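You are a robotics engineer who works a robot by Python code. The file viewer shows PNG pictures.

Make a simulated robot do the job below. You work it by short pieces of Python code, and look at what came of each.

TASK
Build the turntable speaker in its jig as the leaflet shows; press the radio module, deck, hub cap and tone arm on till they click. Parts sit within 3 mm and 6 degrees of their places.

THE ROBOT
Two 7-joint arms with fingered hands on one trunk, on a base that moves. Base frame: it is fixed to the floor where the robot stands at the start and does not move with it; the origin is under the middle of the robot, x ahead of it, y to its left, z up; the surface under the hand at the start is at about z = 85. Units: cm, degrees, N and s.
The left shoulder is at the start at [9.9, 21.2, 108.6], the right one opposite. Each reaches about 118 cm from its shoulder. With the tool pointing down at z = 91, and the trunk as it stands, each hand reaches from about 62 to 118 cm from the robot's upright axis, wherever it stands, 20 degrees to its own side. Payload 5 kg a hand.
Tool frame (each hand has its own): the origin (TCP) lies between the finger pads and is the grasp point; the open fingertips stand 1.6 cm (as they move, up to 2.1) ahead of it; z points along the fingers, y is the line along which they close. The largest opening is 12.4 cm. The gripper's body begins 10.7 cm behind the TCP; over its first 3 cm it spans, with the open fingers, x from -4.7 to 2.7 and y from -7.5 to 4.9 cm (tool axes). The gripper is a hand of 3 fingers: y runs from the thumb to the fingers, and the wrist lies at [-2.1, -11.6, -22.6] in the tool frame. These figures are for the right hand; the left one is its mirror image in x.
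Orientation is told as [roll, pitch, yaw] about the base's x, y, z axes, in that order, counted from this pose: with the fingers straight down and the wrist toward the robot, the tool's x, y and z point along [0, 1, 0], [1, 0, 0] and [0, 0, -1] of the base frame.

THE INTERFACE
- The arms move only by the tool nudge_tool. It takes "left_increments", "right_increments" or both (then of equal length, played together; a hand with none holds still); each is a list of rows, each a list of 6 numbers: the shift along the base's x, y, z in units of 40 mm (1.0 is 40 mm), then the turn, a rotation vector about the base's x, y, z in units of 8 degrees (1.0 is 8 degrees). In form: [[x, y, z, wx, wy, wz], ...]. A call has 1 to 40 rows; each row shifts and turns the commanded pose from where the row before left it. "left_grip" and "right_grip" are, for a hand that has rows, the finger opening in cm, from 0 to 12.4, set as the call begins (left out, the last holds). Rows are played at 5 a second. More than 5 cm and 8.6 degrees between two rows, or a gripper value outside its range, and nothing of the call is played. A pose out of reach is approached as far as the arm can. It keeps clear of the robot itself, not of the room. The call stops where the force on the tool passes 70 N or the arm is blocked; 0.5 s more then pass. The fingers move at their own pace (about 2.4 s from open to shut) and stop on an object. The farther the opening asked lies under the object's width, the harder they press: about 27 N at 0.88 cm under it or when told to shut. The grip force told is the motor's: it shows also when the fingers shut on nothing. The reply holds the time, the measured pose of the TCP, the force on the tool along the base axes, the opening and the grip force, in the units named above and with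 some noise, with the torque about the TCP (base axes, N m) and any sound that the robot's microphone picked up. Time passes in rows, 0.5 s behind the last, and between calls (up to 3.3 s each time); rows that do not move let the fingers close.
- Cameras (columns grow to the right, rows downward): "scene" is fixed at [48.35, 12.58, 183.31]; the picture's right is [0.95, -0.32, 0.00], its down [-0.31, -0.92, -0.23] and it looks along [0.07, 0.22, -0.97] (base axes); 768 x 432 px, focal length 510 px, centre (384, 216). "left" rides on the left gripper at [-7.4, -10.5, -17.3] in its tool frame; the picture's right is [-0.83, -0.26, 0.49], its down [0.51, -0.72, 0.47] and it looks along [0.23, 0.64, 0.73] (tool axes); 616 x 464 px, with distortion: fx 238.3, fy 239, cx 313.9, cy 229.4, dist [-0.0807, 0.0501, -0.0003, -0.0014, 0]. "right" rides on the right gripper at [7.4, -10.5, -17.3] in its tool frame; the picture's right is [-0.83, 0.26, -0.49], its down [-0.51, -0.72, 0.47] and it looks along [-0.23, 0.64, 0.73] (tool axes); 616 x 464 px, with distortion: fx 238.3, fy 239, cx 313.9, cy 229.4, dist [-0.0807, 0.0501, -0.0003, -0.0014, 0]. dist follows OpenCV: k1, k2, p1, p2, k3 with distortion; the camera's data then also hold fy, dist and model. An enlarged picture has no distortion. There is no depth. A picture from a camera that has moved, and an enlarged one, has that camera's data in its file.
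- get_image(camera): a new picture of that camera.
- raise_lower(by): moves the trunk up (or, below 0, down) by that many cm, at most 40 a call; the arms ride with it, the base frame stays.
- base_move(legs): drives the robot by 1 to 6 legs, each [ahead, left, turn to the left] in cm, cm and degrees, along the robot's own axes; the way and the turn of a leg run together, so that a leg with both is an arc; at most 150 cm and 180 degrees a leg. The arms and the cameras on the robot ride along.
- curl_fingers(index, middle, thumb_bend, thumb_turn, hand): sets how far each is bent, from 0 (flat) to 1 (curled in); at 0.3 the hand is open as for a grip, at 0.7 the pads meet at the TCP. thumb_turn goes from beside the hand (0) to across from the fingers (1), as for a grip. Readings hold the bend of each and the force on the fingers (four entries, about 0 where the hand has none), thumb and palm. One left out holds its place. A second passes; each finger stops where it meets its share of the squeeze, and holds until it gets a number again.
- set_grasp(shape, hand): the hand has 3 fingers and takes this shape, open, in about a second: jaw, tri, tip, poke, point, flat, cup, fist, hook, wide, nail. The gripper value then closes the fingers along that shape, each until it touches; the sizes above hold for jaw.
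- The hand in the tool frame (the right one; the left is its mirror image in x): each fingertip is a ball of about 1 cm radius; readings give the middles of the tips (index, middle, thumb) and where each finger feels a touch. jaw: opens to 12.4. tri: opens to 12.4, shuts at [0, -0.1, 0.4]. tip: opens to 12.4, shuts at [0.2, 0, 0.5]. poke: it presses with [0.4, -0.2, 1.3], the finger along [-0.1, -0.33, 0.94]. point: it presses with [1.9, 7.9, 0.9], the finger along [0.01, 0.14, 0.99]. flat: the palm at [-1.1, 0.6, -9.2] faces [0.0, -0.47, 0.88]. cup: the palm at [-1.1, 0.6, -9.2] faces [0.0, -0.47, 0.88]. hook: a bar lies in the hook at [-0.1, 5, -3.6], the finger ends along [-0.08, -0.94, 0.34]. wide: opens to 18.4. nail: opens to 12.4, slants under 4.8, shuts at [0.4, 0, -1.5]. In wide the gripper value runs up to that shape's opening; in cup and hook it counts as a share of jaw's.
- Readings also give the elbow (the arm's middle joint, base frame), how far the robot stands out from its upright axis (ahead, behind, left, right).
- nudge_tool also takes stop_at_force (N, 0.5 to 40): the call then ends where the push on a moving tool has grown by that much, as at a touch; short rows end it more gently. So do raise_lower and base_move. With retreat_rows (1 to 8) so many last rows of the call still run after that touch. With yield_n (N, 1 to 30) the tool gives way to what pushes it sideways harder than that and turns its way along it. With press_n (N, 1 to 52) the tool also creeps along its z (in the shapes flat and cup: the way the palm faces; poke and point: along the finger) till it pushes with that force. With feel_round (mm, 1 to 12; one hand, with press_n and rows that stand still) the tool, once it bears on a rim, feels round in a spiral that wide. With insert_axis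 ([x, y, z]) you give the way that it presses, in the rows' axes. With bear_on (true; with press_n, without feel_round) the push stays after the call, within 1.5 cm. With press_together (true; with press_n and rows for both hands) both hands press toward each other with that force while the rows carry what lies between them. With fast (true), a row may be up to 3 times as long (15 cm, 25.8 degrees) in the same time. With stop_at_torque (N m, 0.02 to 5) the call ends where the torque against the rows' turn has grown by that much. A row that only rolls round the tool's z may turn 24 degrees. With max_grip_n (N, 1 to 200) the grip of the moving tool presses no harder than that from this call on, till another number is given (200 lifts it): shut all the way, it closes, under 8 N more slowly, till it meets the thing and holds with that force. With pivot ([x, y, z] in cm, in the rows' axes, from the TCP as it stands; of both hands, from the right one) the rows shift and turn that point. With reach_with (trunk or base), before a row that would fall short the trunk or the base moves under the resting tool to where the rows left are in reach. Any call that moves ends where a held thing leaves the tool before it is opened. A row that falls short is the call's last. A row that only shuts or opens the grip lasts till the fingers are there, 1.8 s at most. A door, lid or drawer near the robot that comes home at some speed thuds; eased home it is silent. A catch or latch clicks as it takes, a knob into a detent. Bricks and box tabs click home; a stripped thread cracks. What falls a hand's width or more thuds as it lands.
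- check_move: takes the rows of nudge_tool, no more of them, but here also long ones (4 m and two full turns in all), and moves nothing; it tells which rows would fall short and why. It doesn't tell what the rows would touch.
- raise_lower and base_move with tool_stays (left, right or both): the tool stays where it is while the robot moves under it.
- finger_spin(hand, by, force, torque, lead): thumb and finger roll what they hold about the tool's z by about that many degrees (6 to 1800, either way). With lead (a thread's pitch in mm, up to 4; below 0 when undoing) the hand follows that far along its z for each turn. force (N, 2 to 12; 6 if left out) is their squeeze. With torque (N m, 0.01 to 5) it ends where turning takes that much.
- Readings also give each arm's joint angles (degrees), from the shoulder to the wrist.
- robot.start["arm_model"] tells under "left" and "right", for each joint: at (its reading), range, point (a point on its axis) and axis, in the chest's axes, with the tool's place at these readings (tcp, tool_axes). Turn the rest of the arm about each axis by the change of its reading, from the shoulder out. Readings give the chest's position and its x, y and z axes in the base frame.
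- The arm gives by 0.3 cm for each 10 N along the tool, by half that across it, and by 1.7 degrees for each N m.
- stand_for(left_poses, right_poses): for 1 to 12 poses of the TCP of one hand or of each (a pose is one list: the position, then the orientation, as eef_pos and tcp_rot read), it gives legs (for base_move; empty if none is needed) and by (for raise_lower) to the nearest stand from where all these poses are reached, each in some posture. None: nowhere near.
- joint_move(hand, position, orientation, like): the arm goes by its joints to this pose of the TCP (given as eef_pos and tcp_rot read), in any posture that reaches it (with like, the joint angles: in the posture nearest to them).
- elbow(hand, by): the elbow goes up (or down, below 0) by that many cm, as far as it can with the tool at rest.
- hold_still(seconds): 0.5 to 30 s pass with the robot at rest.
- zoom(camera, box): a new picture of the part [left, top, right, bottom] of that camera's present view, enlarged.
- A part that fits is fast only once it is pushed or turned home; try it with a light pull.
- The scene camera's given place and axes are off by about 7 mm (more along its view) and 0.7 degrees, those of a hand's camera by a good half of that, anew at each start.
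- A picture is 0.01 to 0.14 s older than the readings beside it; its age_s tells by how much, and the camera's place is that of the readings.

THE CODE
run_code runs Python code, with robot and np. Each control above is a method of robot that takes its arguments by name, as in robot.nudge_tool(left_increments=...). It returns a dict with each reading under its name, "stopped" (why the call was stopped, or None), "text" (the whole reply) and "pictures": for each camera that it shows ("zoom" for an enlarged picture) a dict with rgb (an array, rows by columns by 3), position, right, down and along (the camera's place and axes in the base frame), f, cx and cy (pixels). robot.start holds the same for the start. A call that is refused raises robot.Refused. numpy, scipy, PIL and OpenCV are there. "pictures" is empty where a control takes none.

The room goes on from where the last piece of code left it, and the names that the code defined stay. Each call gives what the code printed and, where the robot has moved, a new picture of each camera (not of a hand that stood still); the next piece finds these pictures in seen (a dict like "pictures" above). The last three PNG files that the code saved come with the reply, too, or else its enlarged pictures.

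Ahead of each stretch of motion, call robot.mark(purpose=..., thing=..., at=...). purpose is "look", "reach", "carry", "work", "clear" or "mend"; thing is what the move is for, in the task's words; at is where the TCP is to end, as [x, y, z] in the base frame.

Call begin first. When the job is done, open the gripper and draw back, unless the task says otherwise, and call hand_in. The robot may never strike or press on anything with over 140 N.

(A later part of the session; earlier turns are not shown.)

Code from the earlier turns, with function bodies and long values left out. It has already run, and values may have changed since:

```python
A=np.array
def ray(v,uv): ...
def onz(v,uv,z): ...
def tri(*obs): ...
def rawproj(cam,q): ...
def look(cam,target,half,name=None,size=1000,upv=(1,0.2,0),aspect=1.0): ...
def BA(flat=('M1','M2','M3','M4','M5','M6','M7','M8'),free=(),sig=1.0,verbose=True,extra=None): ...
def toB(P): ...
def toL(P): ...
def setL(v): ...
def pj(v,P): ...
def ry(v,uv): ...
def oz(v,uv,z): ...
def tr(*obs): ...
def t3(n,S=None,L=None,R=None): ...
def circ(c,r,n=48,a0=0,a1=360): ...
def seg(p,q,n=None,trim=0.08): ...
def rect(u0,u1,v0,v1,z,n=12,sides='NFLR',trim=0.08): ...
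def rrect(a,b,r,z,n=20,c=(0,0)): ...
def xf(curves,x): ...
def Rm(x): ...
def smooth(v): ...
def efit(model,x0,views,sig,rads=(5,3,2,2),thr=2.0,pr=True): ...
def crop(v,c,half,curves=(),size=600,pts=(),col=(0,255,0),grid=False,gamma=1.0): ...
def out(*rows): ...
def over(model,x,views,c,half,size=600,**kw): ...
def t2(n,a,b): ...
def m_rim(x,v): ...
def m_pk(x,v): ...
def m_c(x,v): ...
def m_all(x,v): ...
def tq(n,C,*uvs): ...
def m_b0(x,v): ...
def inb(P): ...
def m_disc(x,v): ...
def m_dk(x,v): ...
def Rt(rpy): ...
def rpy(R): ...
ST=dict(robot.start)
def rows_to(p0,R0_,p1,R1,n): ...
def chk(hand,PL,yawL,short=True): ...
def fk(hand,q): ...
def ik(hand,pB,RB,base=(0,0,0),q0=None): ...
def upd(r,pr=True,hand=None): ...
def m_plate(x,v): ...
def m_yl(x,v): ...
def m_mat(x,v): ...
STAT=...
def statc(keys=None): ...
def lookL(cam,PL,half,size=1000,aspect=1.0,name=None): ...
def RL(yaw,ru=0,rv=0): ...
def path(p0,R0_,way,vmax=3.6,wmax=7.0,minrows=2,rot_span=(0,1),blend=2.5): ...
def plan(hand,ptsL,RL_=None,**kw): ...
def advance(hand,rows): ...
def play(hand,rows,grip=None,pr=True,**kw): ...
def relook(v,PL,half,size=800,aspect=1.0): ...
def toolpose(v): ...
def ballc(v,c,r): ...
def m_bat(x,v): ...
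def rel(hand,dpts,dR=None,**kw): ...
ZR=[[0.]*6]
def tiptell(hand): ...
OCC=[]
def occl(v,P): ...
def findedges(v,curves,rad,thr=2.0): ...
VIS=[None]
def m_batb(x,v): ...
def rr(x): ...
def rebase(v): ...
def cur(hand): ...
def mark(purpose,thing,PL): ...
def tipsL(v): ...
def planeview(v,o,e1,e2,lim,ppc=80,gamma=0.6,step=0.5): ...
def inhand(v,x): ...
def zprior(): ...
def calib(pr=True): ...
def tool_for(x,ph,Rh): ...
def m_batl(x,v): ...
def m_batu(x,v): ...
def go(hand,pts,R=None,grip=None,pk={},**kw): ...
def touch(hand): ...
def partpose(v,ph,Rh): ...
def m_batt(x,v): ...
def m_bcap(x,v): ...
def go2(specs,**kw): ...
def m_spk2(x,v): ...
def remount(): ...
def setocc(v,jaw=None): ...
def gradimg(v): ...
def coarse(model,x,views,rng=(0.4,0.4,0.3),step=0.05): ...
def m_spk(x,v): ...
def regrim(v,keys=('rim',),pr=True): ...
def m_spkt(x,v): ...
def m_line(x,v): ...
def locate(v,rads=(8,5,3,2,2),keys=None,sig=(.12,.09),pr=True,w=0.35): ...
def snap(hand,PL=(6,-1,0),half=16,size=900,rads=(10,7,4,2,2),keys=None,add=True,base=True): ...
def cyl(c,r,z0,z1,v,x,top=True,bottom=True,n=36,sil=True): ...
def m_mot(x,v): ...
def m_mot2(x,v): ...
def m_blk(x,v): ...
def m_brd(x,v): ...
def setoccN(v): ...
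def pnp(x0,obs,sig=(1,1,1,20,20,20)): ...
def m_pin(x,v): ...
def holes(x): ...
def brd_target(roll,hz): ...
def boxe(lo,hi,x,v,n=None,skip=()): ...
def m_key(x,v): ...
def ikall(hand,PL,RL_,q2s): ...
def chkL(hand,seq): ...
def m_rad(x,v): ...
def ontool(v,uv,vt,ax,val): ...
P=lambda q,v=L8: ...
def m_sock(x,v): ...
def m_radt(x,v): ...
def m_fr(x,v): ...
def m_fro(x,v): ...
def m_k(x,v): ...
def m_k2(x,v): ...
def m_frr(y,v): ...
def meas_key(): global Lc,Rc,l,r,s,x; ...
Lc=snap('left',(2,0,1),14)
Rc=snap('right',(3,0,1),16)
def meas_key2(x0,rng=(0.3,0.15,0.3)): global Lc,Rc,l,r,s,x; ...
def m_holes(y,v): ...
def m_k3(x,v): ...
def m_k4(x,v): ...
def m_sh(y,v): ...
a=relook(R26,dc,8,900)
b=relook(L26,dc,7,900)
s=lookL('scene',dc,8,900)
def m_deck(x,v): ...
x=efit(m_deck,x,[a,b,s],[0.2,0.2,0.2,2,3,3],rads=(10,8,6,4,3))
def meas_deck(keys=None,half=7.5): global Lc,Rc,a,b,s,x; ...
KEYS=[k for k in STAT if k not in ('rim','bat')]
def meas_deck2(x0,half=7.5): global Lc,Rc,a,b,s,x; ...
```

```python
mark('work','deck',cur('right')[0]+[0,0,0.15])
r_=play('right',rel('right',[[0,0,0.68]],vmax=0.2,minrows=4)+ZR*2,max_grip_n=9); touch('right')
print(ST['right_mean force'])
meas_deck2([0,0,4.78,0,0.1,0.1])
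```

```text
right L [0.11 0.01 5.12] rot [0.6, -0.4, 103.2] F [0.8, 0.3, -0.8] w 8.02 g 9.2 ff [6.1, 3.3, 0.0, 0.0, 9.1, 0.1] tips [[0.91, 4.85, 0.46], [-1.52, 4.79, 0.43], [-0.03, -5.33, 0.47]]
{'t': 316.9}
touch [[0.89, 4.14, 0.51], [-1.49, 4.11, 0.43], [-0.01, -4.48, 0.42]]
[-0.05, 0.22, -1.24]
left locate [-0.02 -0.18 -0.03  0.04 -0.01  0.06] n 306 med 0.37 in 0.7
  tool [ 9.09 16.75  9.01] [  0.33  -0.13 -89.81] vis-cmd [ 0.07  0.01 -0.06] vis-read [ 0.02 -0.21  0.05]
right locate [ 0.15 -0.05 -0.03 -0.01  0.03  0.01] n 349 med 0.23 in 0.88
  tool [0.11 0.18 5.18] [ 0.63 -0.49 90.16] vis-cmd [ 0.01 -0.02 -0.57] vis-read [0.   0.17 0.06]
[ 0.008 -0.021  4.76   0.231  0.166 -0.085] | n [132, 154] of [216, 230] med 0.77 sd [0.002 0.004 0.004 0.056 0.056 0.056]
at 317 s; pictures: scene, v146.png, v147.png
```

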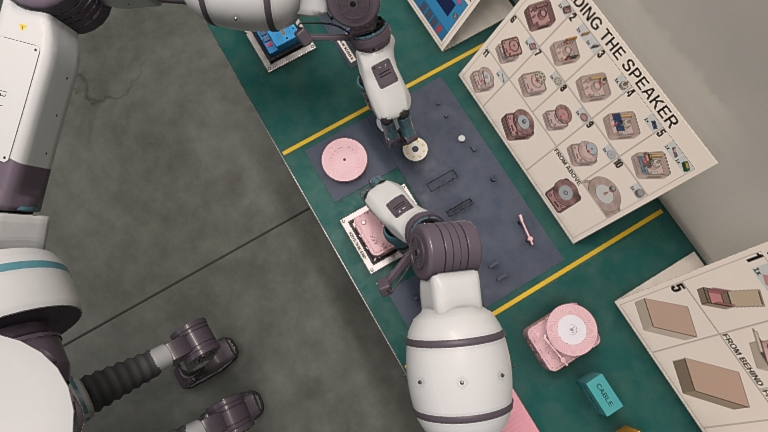

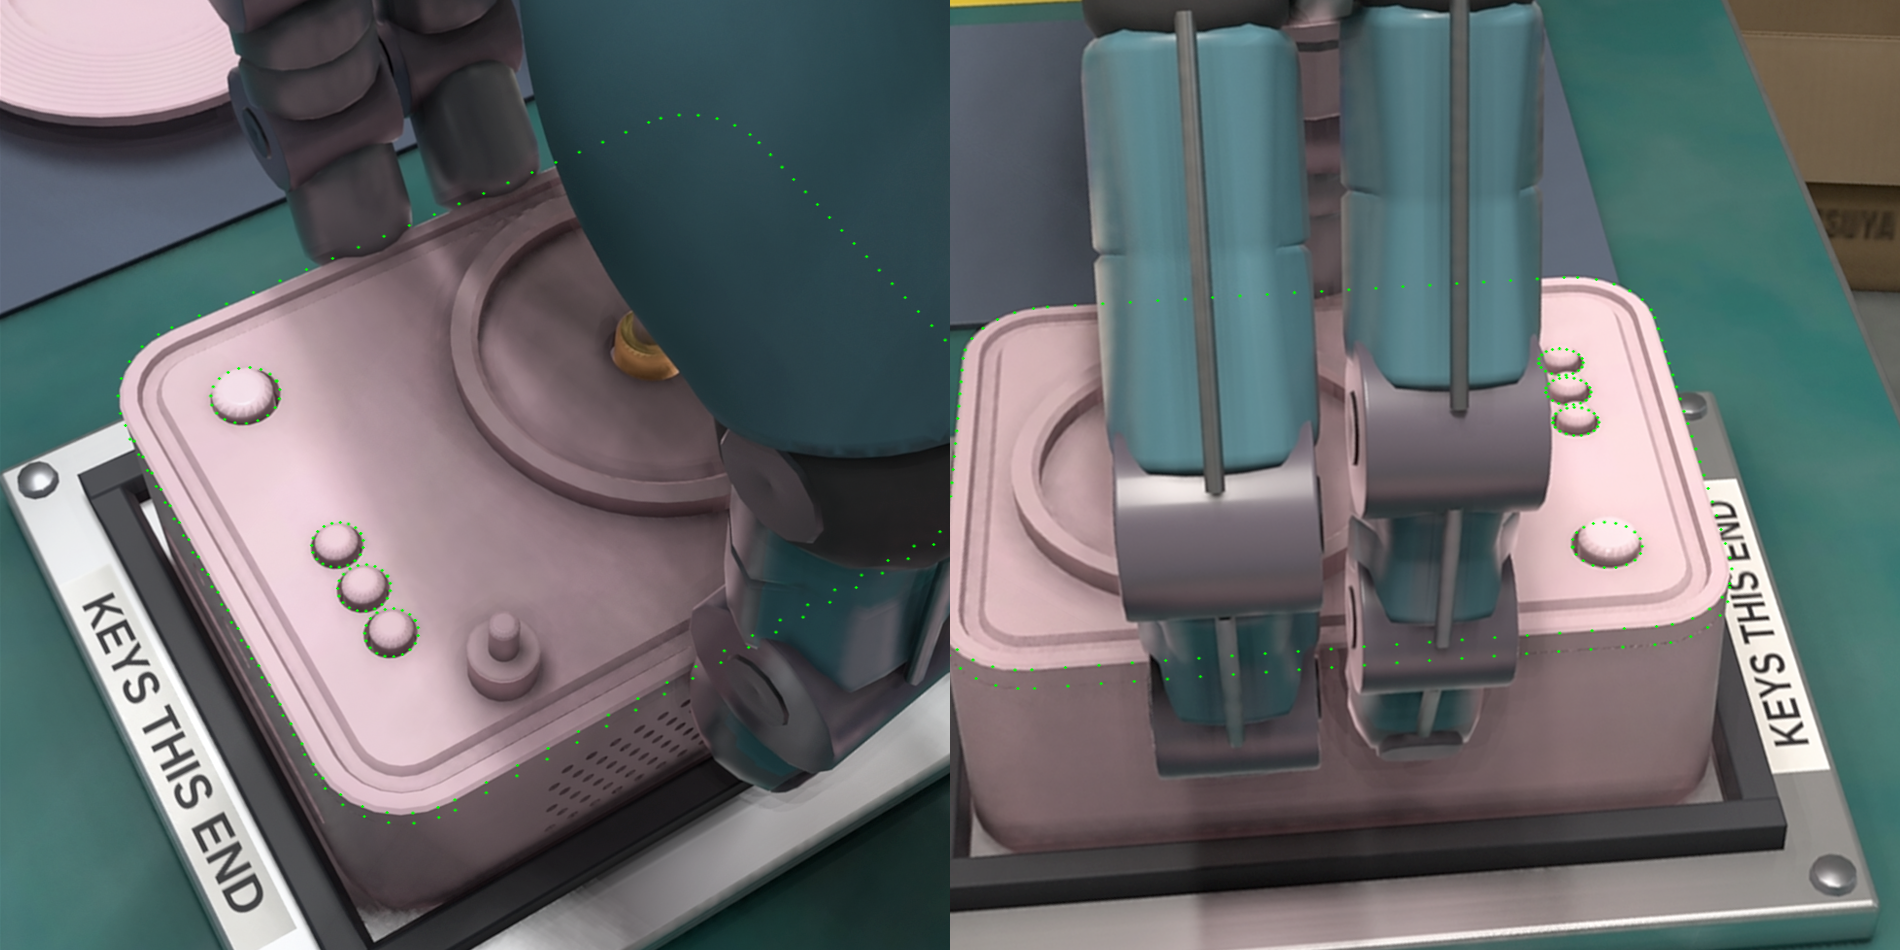

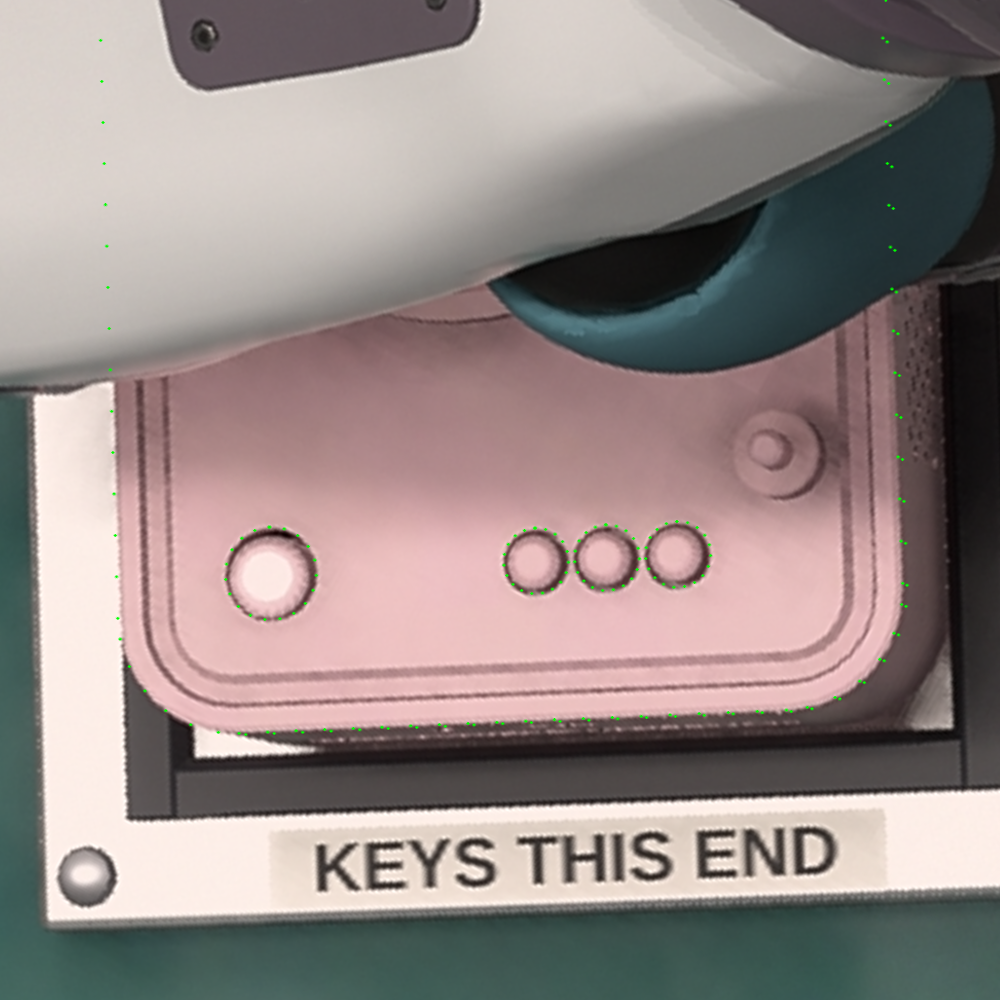

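```python
xdf=A([0.0,-0.015,4.74,0.1,0,0])
mark('clear','deck',[3,-18,8])
play('right',ZR+rel('right',[[0,0,0.0]],minrows=1)[:0],grip=9.2,pr=False)
p0=cur('right')[0]; q0=cur('left')[0]
mark('reach','LED ring',[13.0,11.25,1.85])
go2({'right':([p0+[0,0,4.2],p0+[1,-7,4.6],[3,-18,8]],RL(45),None,dict(vmax=2.6,rot_span=(0.3,1),blend=2)),'left':([[12.5,12,6.5],[12.87,11.1,3.6]],RL(-90),None,dict(vmax=2.0))})
STAT.pop('rim',None); STAT.pop('bat',None)
OCC.clear()
L27=snap('left',(6,4,1),16); R27=snap('right',(5,0,1),16)
print([t.round(2) for t in tipsL(L27)], L27['tips'])
lc=A([13.055,11.255,1.2])
l=relook(L27,lc,4.2,900); r=relook(R27,lc,4.2,900)
cv=[circ([13.055,11.255,z],2.525,60) for z in (1.25,1.05)]
out([crop(l,lc,4.1,cv,900,pts=tipsL(L27),gamma=0.9),crop(r,lc,4.1,cv,900,pts=tipsL(L27),gamma=0.9)])
```

```text
left L [12.84 11.28  3.58] rot [0.1, -0.1, -76.9] F [-0.1, 0.1, -0.3] w 6.0 g 0.1 ff [0.0, 0.0, 0.0, 0.0, 0.0, 0.0] tips [[-0.84, 4.05, 0.53], [1.52, 3.99, 0.51], [-0.1, -4.14, 0.35]]
right L [  2.96 -18.07   8.11] rot [0.1, 0.0, 58.1] F [0.7, 0.4, 0.0] w 9.21 g 0.2 ff [0.1, 0.1, 0.0, 0.1, 0.0, 0.0] tips [[0.81, 5.62, 0.47], [-1.49, 5.46, 0.55], [-0.02, -5.69, 0.37]]
{'t': 321.3}
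left locate [-0.1  -0.17 -0.05  0.01  0.05  0.1 ] n 388 med 0.47 in 0.72
  tool [12.82 11.08  3.62] [  0.19  -0.09 -89.91] vis-cmd [-0.05 -0.02  0.02] vis-read [-0.02 -0.2   0.04]
right locate [ 0.12  0.04 -0.    0.01  0.   -0.02] n 548 med 0.29 in 0.87
  tool [  2.93 -18.09   8.11] [ 0.16  0.01 45.12] vis-cmd [-0.07 -0.09  0.11] vis-read [-0.03 -0.02  0.  ]
[array([11.99,  7.03,  3.09]), array([14.35,  7.09,  3.12]), array([12.72, 15.22,  3.26])] [[-0.84  4.05  0.53]
 [ 1.52  3.99  0.51]
 [-0.1  -4.14  0.35]]
at 321 s; pictures: scene, right, left, v148.png
```

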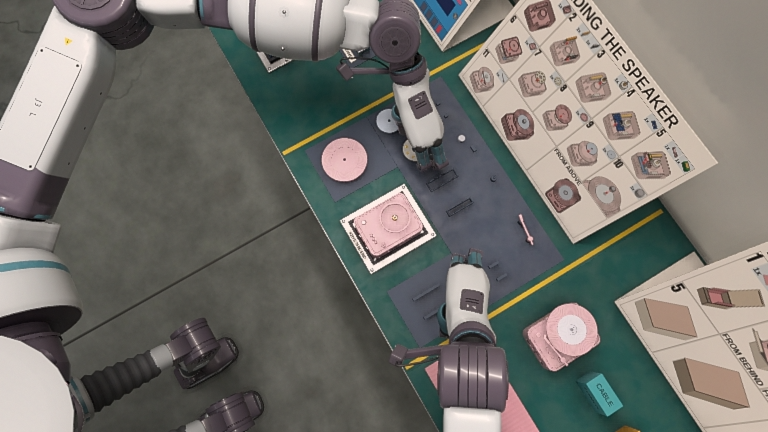

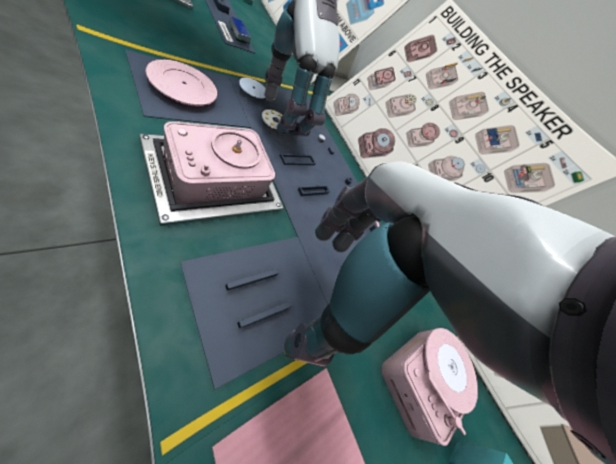

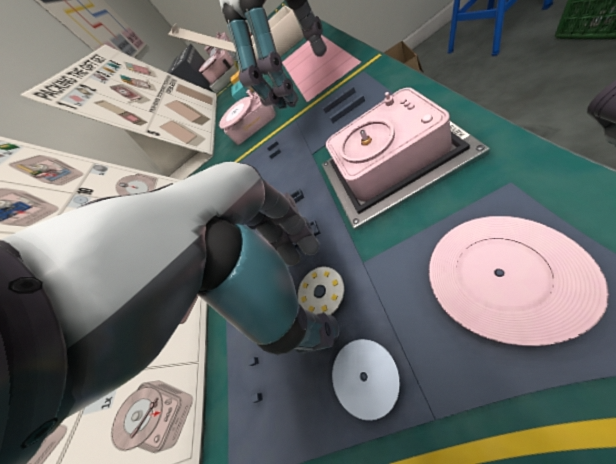

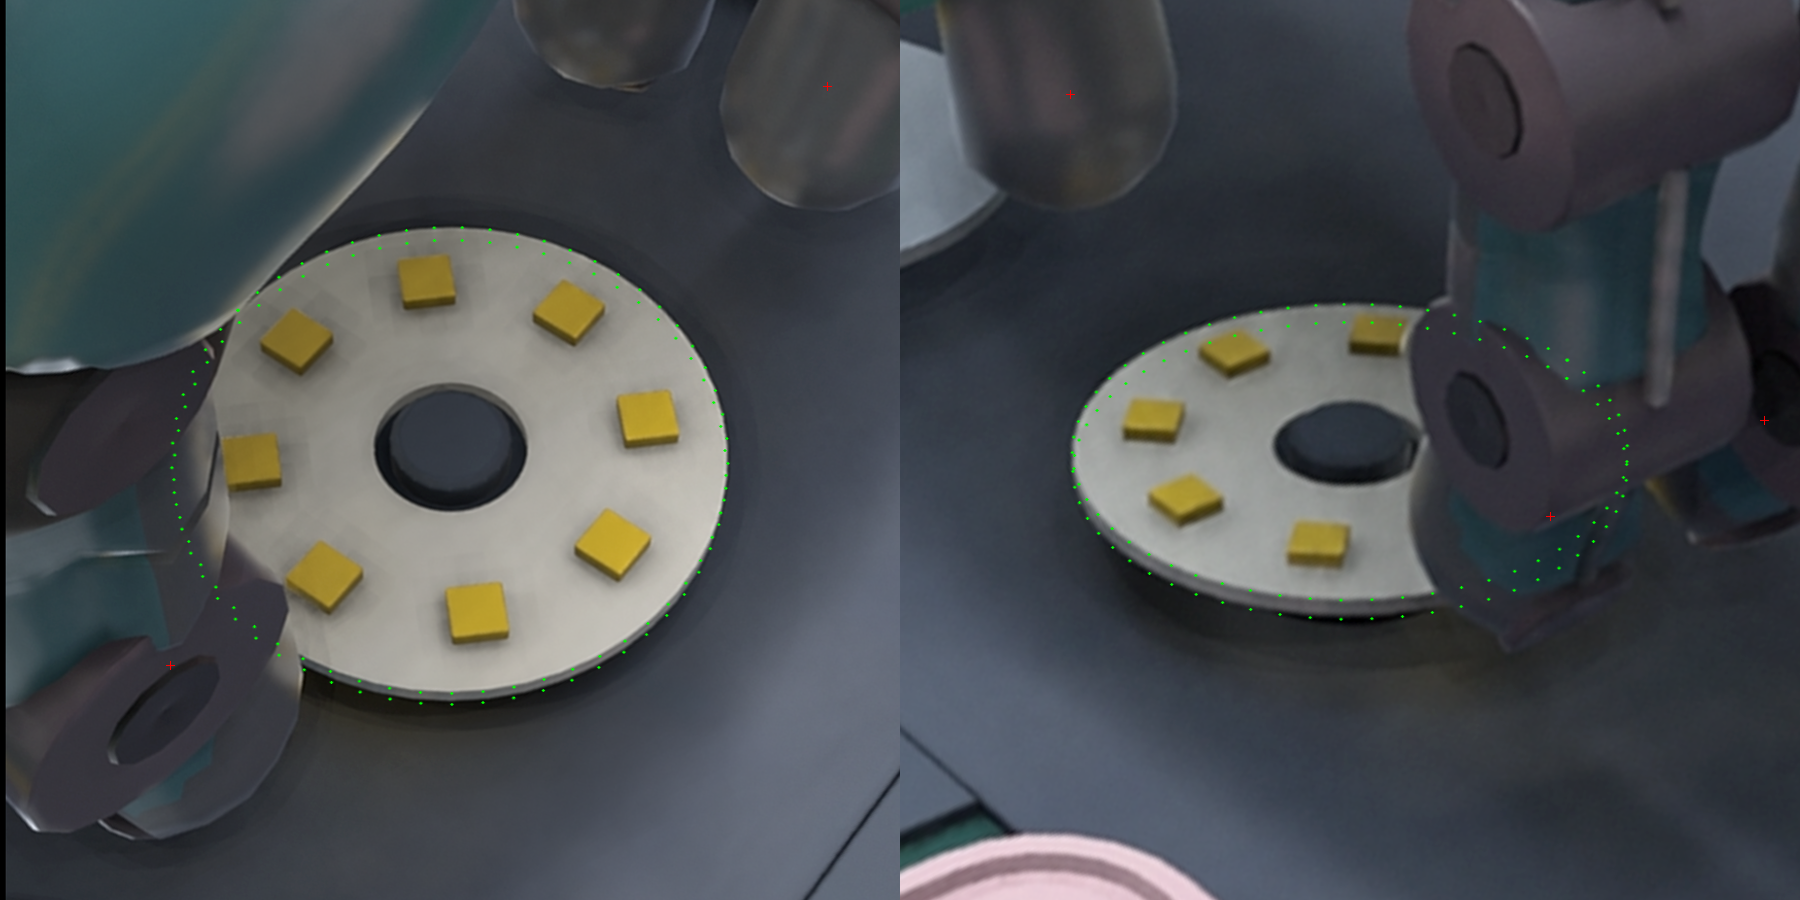

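```python
print({k:(type(v_),len(v_)) for k,v_ in STAT.items()})
STAT['dtop']=xf(rrect(5.605,4.307,1.306,0),[0.0,-0.015,4.70,0.1])
Rg=RL(-90,-1.2,0); tg=A([12.86,11.22,1.74])
mark('reach','LED ring',tg)
go('left',[tg+[0,0,1.0],tg],Rg,pk=dict(vmax=0.6,minrows=4,blend=0.3,rot_span=(0,0.5)),stop_at_force=2.5); touch('left')
OCC.clear()
L28=snap('left',(6,4,1),16); R28=snap('right',(5,0,1),16)
print([t.round(2) for t in tipsL(L28)], L28['tips'])
l=relook(L28,lc,4.6,900); r=relook(R28,lc,4.6,900)
cv=[circ([13.055,11.255,z],2.525,60) for z in (1.25,)]
out([crop(l,lc,4.5,cv,900,pts=tipsL(L28),gamma=0.8),crop(r,lc,4.5,cv,900,pts=tipsL(L28),gamma=0.8)])
```

```text
{'frame': (<class 'list'>, 4), 'plate': (<class 'list'>, 4), 'yl': (<class 'list'>, 4), 'mat': (<class 'list'>, 8), 'platter': (<class 'list'>, 1), 'label': (<class 'list'>, 1), 'led': (<class 'list'>, 1), 'hold': (<class 'list'>, 7), 'leaf': (<class 'list'>, 1)}
left L [12.88 11.46  1.67] rot [-0.2, -0.6, -76.8] F [0.2, -0.2, -0.2] w 6.0 g 0.0 ff [0.0, 0.0, 0.0, 0.0, 0.2, 0.0] tips [[-0.84, 4.05, 0.53], [1.52, 3.99, 0.51], [-0.1, -4.14, 0.35]]
{'t': 322.5}
touch None
left locate [-0.16 -0.13 -0.05  0.02 -0.02  0.02] n 492 med 0.43 in 0.76
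  tool [12.89 11.34  1.79] [ -0.22  -0.72 -89.94] vis-cmd [0.03 0.12 0.05] vis-read [ 0.01 -0.12  0.12]
right locate [ 0.11 -0.01  0.05 -0.12  0.16 -0.06] n 637 med 0.32 in 0.84
  tool [  2.93 -18.     8.15] [ 0.03  0.08 45.13] vis-cmd [0.01 0.09 0.04] vis-read [-0.02 -0.09  0.15]
[array([12.06,  7.28,  1.31]), array([14.42,  7.35,  1.33]), array([12.79, 15.48,  1.39])] [[-0.84  4.05  0.53]
 [ 1.52  3.99  0.51]
 [-0.1  -4.14  0.35]]
at 323 s; pictures: scene, left, v149.png
```

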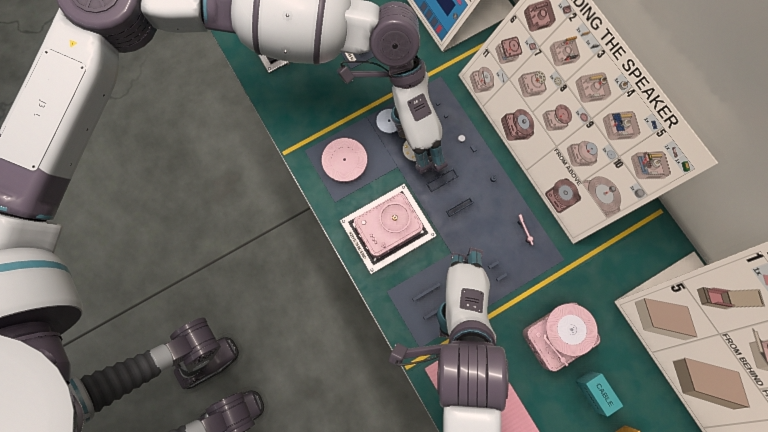

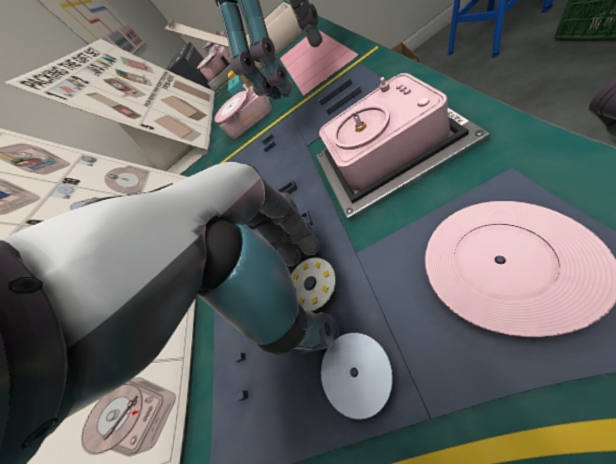

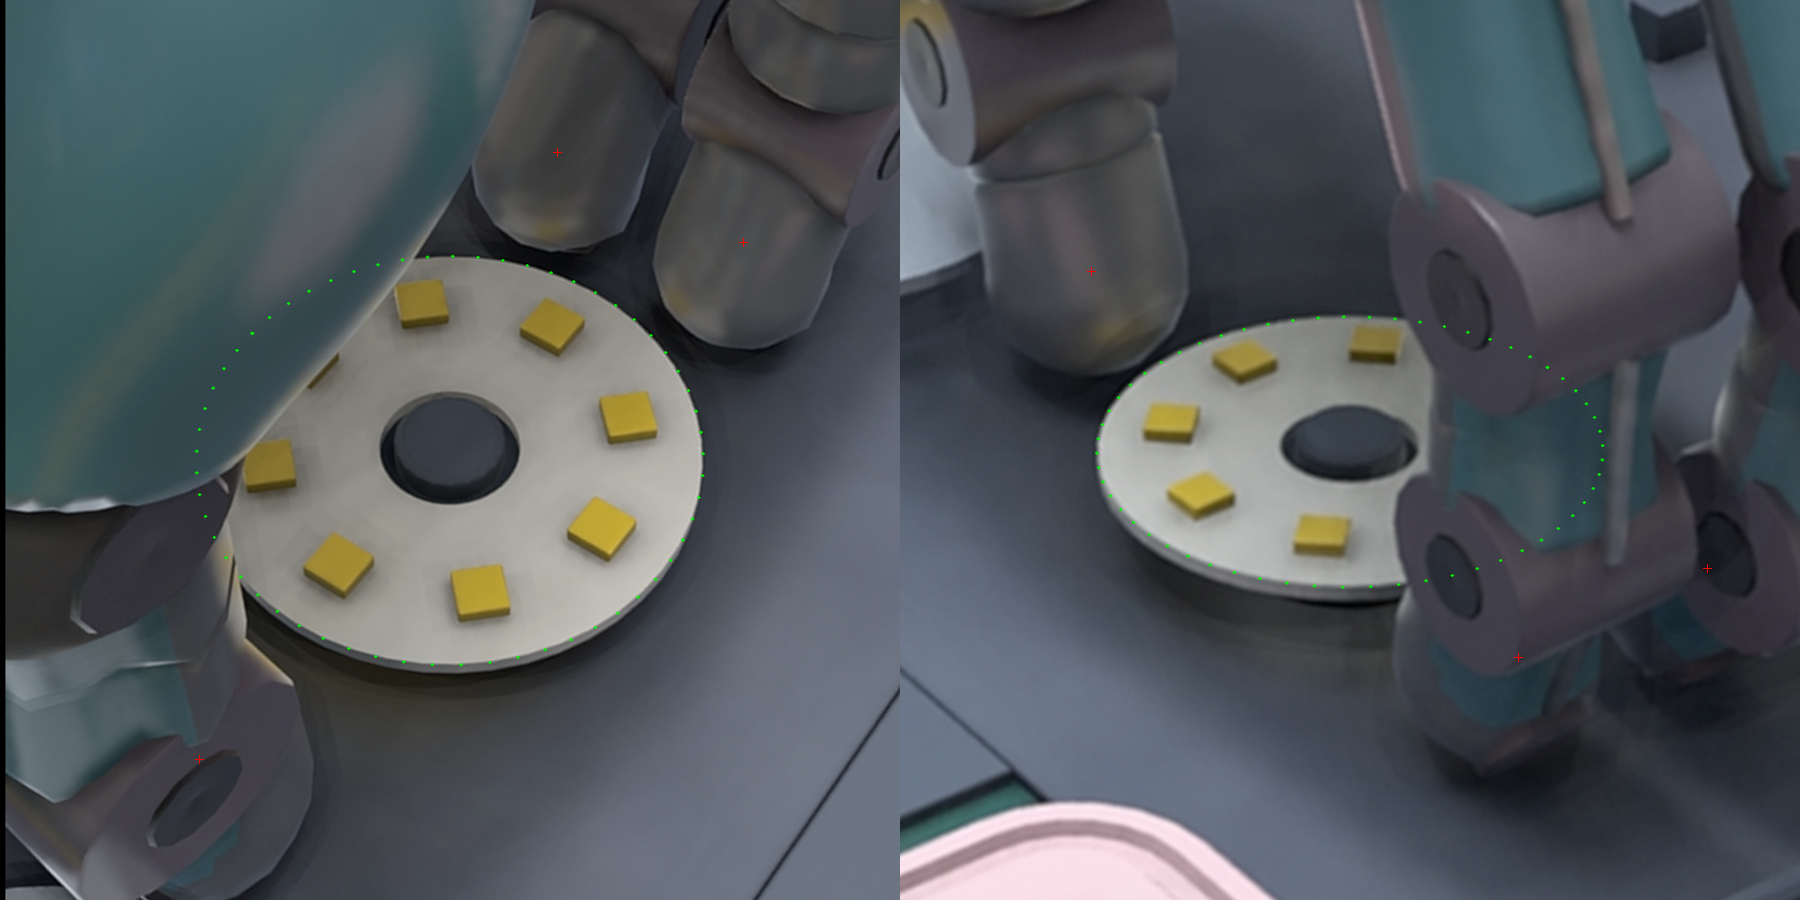

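```python
play('left',rel('left',[[-0.02,-0.11,-0.1]],minrows=2),stop_at_force=2.5); touch('left')
play('left',ZR*5,grip=0,max_grip_n=6); touch('left')
STAT.pop('led',None)
OCC.clear()
L29=snap('left',(6,4,1),16); R29=snap('right',(5,0,1),16)
print([t.round(2) for t in tipsL(L29)], L29['tips'])
def m_ring(r0,rin,th):
    def m(y,v):
        x6=[y[0],y[1],y[2],0,y[3],y[4]]; cam=v['p']-A(y[:3]); az=np.degrees(np.arctan2(cam[1],cam[0]))
        o=[circ([0,0,0],r0,50,az+80,az+280),circ([0,0,-th],r0,30,az-70,az+70),circ([0,0,0],r0,30,az-70,az+70)]
        if rin: o.append(circ([0,0,0],rin,24))
        return xf(o,x6)
    return m
m_led=m_ring(2.525,0.62,0.15)
l=relook(L29,lc,4.6,900); r=relook(R29,lc,4.6,900); setocc(L29)
y=efit(m_led,[13.055,11.255,1.25,0,0],[l,r],[0.2,0.2,0.1,3,3],rads=(12,8,6,4,3))
out([crop(l,lc,4.5,m_led(y,l),900,pts=tipsL(L29),gamma=0.8),crop(r,lc,4.5,m_led(y,r),900,pts=tipsL(L29),gamma=0.8)])
```

```text
left L [12.85 11.37  1.73] rot [-0.3, -0.5, -76.9] F [0.3, 1.2, 2.0] w 6.07 g 0.0 ff [0.0, 0.0, 0.0, 0.1, 2.0, 0.0] tips [[-0.84, 4.05, 0.53], [1.52, 3.99, 0.51], [0.13, -4.11, 0.4]]
{'t': 323.3}
touch [None, None, [-0.4, -4.78, 1.53]]
left L [12.82 11.32  1.75] rot [0.0, -1.1, -77.0] F [-0.6, 0.8, 3.3] w 4.19 g 5.7 ff [3.8, 2.7, 0.1, 0.1, 7.2, 0.0] tips [[-0.83, 2.77, 0.51], [1.56, 2.91, 0.54], [0.01, -3.36, 0.24]]
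{'t': 325.4}
touch [[-0.57, 2.09, 0.57], [1.42, 2.11, 0.67], [0.03, -2.98, 0.69]]
left locate [-0.1  -0.12  0.04 -0.    0.02  0.06] n 449 med 0.41 in 0.76
  tool [12.81 11.21  1.81] [  0.01  -1.15 -90.02] vis-cmd [-0.07 -0.02  0.12] vis-read [-0.01 -0.11  0.05]
right locate [ 0.11 -0.02  0.04 -0.12  0.15 -0.06] n 591 med 0.33 in 0.85
  tool [  2.91 -18.     8.17] [ 0.02  0.05 45.13] vis-cmd [-0.03 -0.01  0.01] vis-read [-0.02 -0.08  0.15]
[array([11.98,  8.43,  1.35]), array([14.37,  8.29,  1.33]), array([12.82, 14.57,  1.5 ])] [[-0.83  2.77  0.51]
 [ 1.56  2.91  0.54]
 [ 0.01 -3.36  0.24]]
[13.105 11.424  1.252  0.607  0.074] | n [74, 59] of [134, 134] med 0.56 sd [0.003 0.003 0.003 0.093 0.105]
at 325 s; pictures: scene, left, v150.png
```

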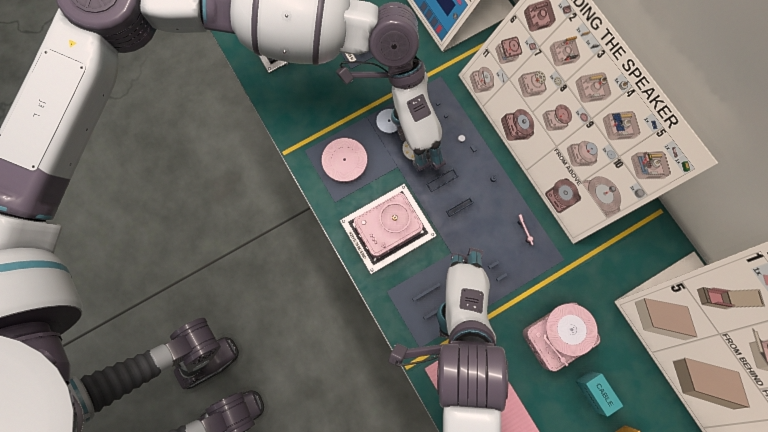

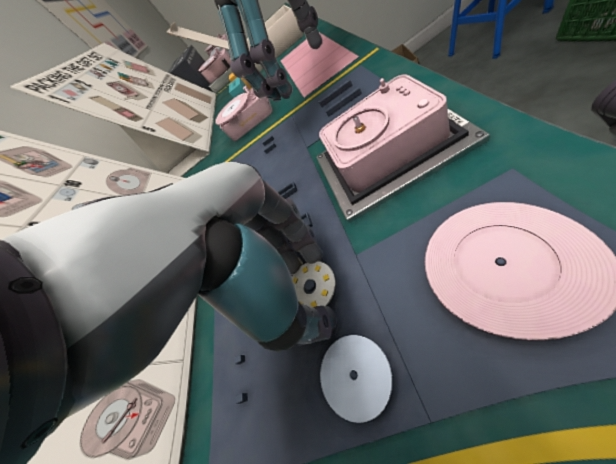

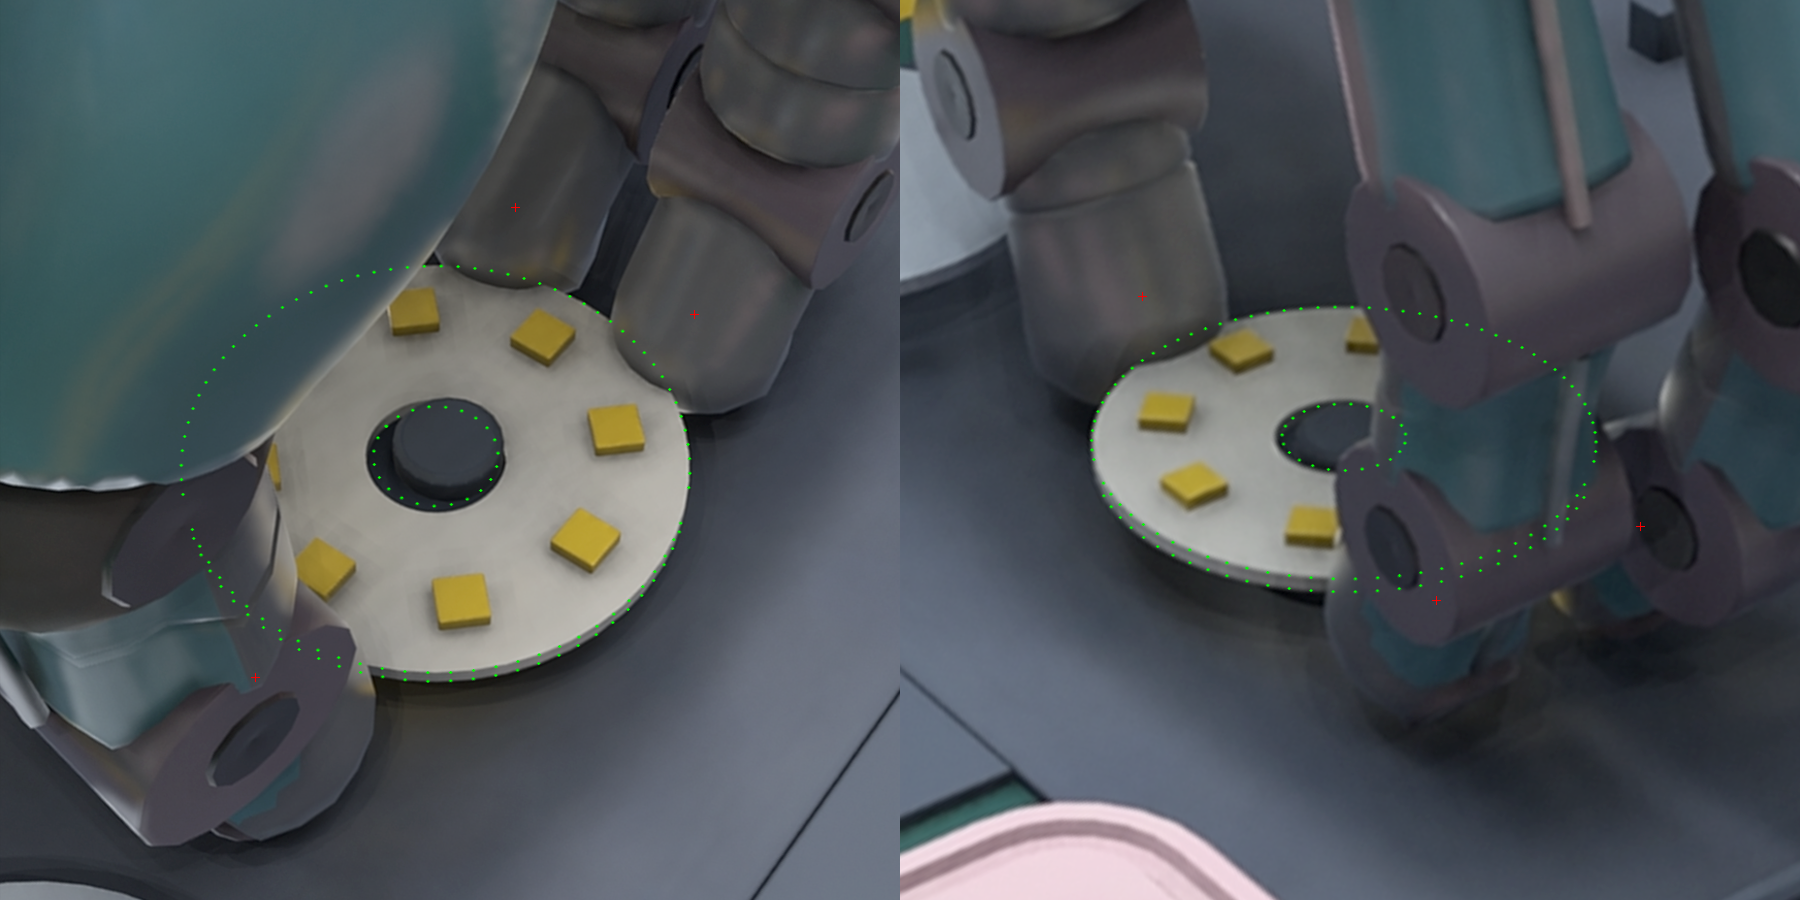

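```python
m_led=m_ring(2.525,0.69,0.15)
mark('carry','LED ring',[1.4,0.2,6.0])
play('left',rel('left',[[0,-0.06,0.15],[0,-0.08,1.3]],vmax=0.5,minrows=4,blend=0.05)); touch('left')
OCC.clear()
L30=snap('left',(6,4,1),16); R30=snap('right',(5,0,1),16)
lc=A([13.1,11.35,2.4])
l=relook(L30,lc,4.6,900); r=relook(R30,lc,4.6,900); setocc(L30)
y0=coarse(m_led,[13.1,11.35,2.4,0,0],[l,r],(0.3,0.3,0.3))
y=efit(m_led,y0,[l,r],[0.2,0.2,0.2,4,4],rads=(12,8,6,4,3))
xl=A([*y[:3],0,y[3],y[4]]); print(inhand(L30,xl)[0])
out([crop(l,lc,4.5,m_led(y,l),900,pts=tipsL(L30),gamma=0.8),crop(r,lc,4.5,m_led(y,r),900,pts=tipsL(L30),gamma=0.8)])
# the seat
OCC.clear(); sc0=A([1.68,0.36,5.1])
vs=[relook(L30,sc0,3.8,900),relook(R30,sc0,3.8,900),lookL('scene',sc0,3.8,900)]
def m_seat(q,v):
    cam=v['p']-A([q[0],q[1],5]); az=np.degrees(np.arctan2(cam[1],cam[0]))
    return [circ([q[0],q[1],q[2]],q[3],60),circ([q[0],q[1],q[2]],q[4],60),circ([q[0],q[1],q[5]],q[3],30,az-70,az+70)]+([circ([q[0],q[1],q[7]],q[6],24,az+120,az+240)] if v['cam']!='scene' else [])
qs=efit(m_seat,[1.69,0.36,5.15,2.965,2.70,4.74,2.62,4.74],vs,[0.1,0.1,0.06,0.04,0.06,0.05,0.06,0.1],rads=(8,6,4,3))
out([crop(v,sc0,3.7,m_seat(qs,v),640) for v in vs])
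```

```text
left L [12.74 11.3   2.91] rot [0.0, -1.2, -76.9] F [-0.3, 0.3, 0.4] w 4.18 g 5.7 ff [3.3, 2.4, 0.0, 0.0, 5.5, 0.0] tips [[-0.83, 2.77, 0.51], [1.56, 2.91, 0.54], [0.01, -3.36, 0.24]]
{'t': 326.7}
touch [[-0.62, 2.08, 0.58], [1.38, 2.19, 0.57], [0.27, -2.46, 0.53]]
left locate [-0.11 -0.19  0.04 -0.09  0.05  0.04] n 459 med 0.46 in 0.7
  tool [12.79 11.08  2.88] [  0.04  -1.29 -89.87] vis-cmd [-0.01 -0.05 -0.23] vis-read [ 0.05 -0.22 -0.04]
right locate [ 0.11 -0.02  0.05 -0.12  0.15 -0.06] n 603 med 0.31 in 0.84
  tool [  2.92 -18.     8.16] [ 0.02  0.06 45.13] vis-cmd [ 0.02  0.   -0.01] vis-read [-0.02 -0.08  0.15]
[13.087 11.334  2.336  0.788 -0.288] | n [78, 61] of [134, 134] med 0.54 sd [0.003 0.003 0.004 0.118 0.115]
[ 0.294 -0.265  0.538]
[1.695 0.346 5.135 2.965 2.669 4.745 2.592 4.724] | n [160, 158, 150] of [174, 174, 150] med 0.55 sd [0.001 0.001 0.001 0.001 0.001 0.003 0.011 0.009]
at 327 s; pictures: scene, left, v151.png, v152.png
```

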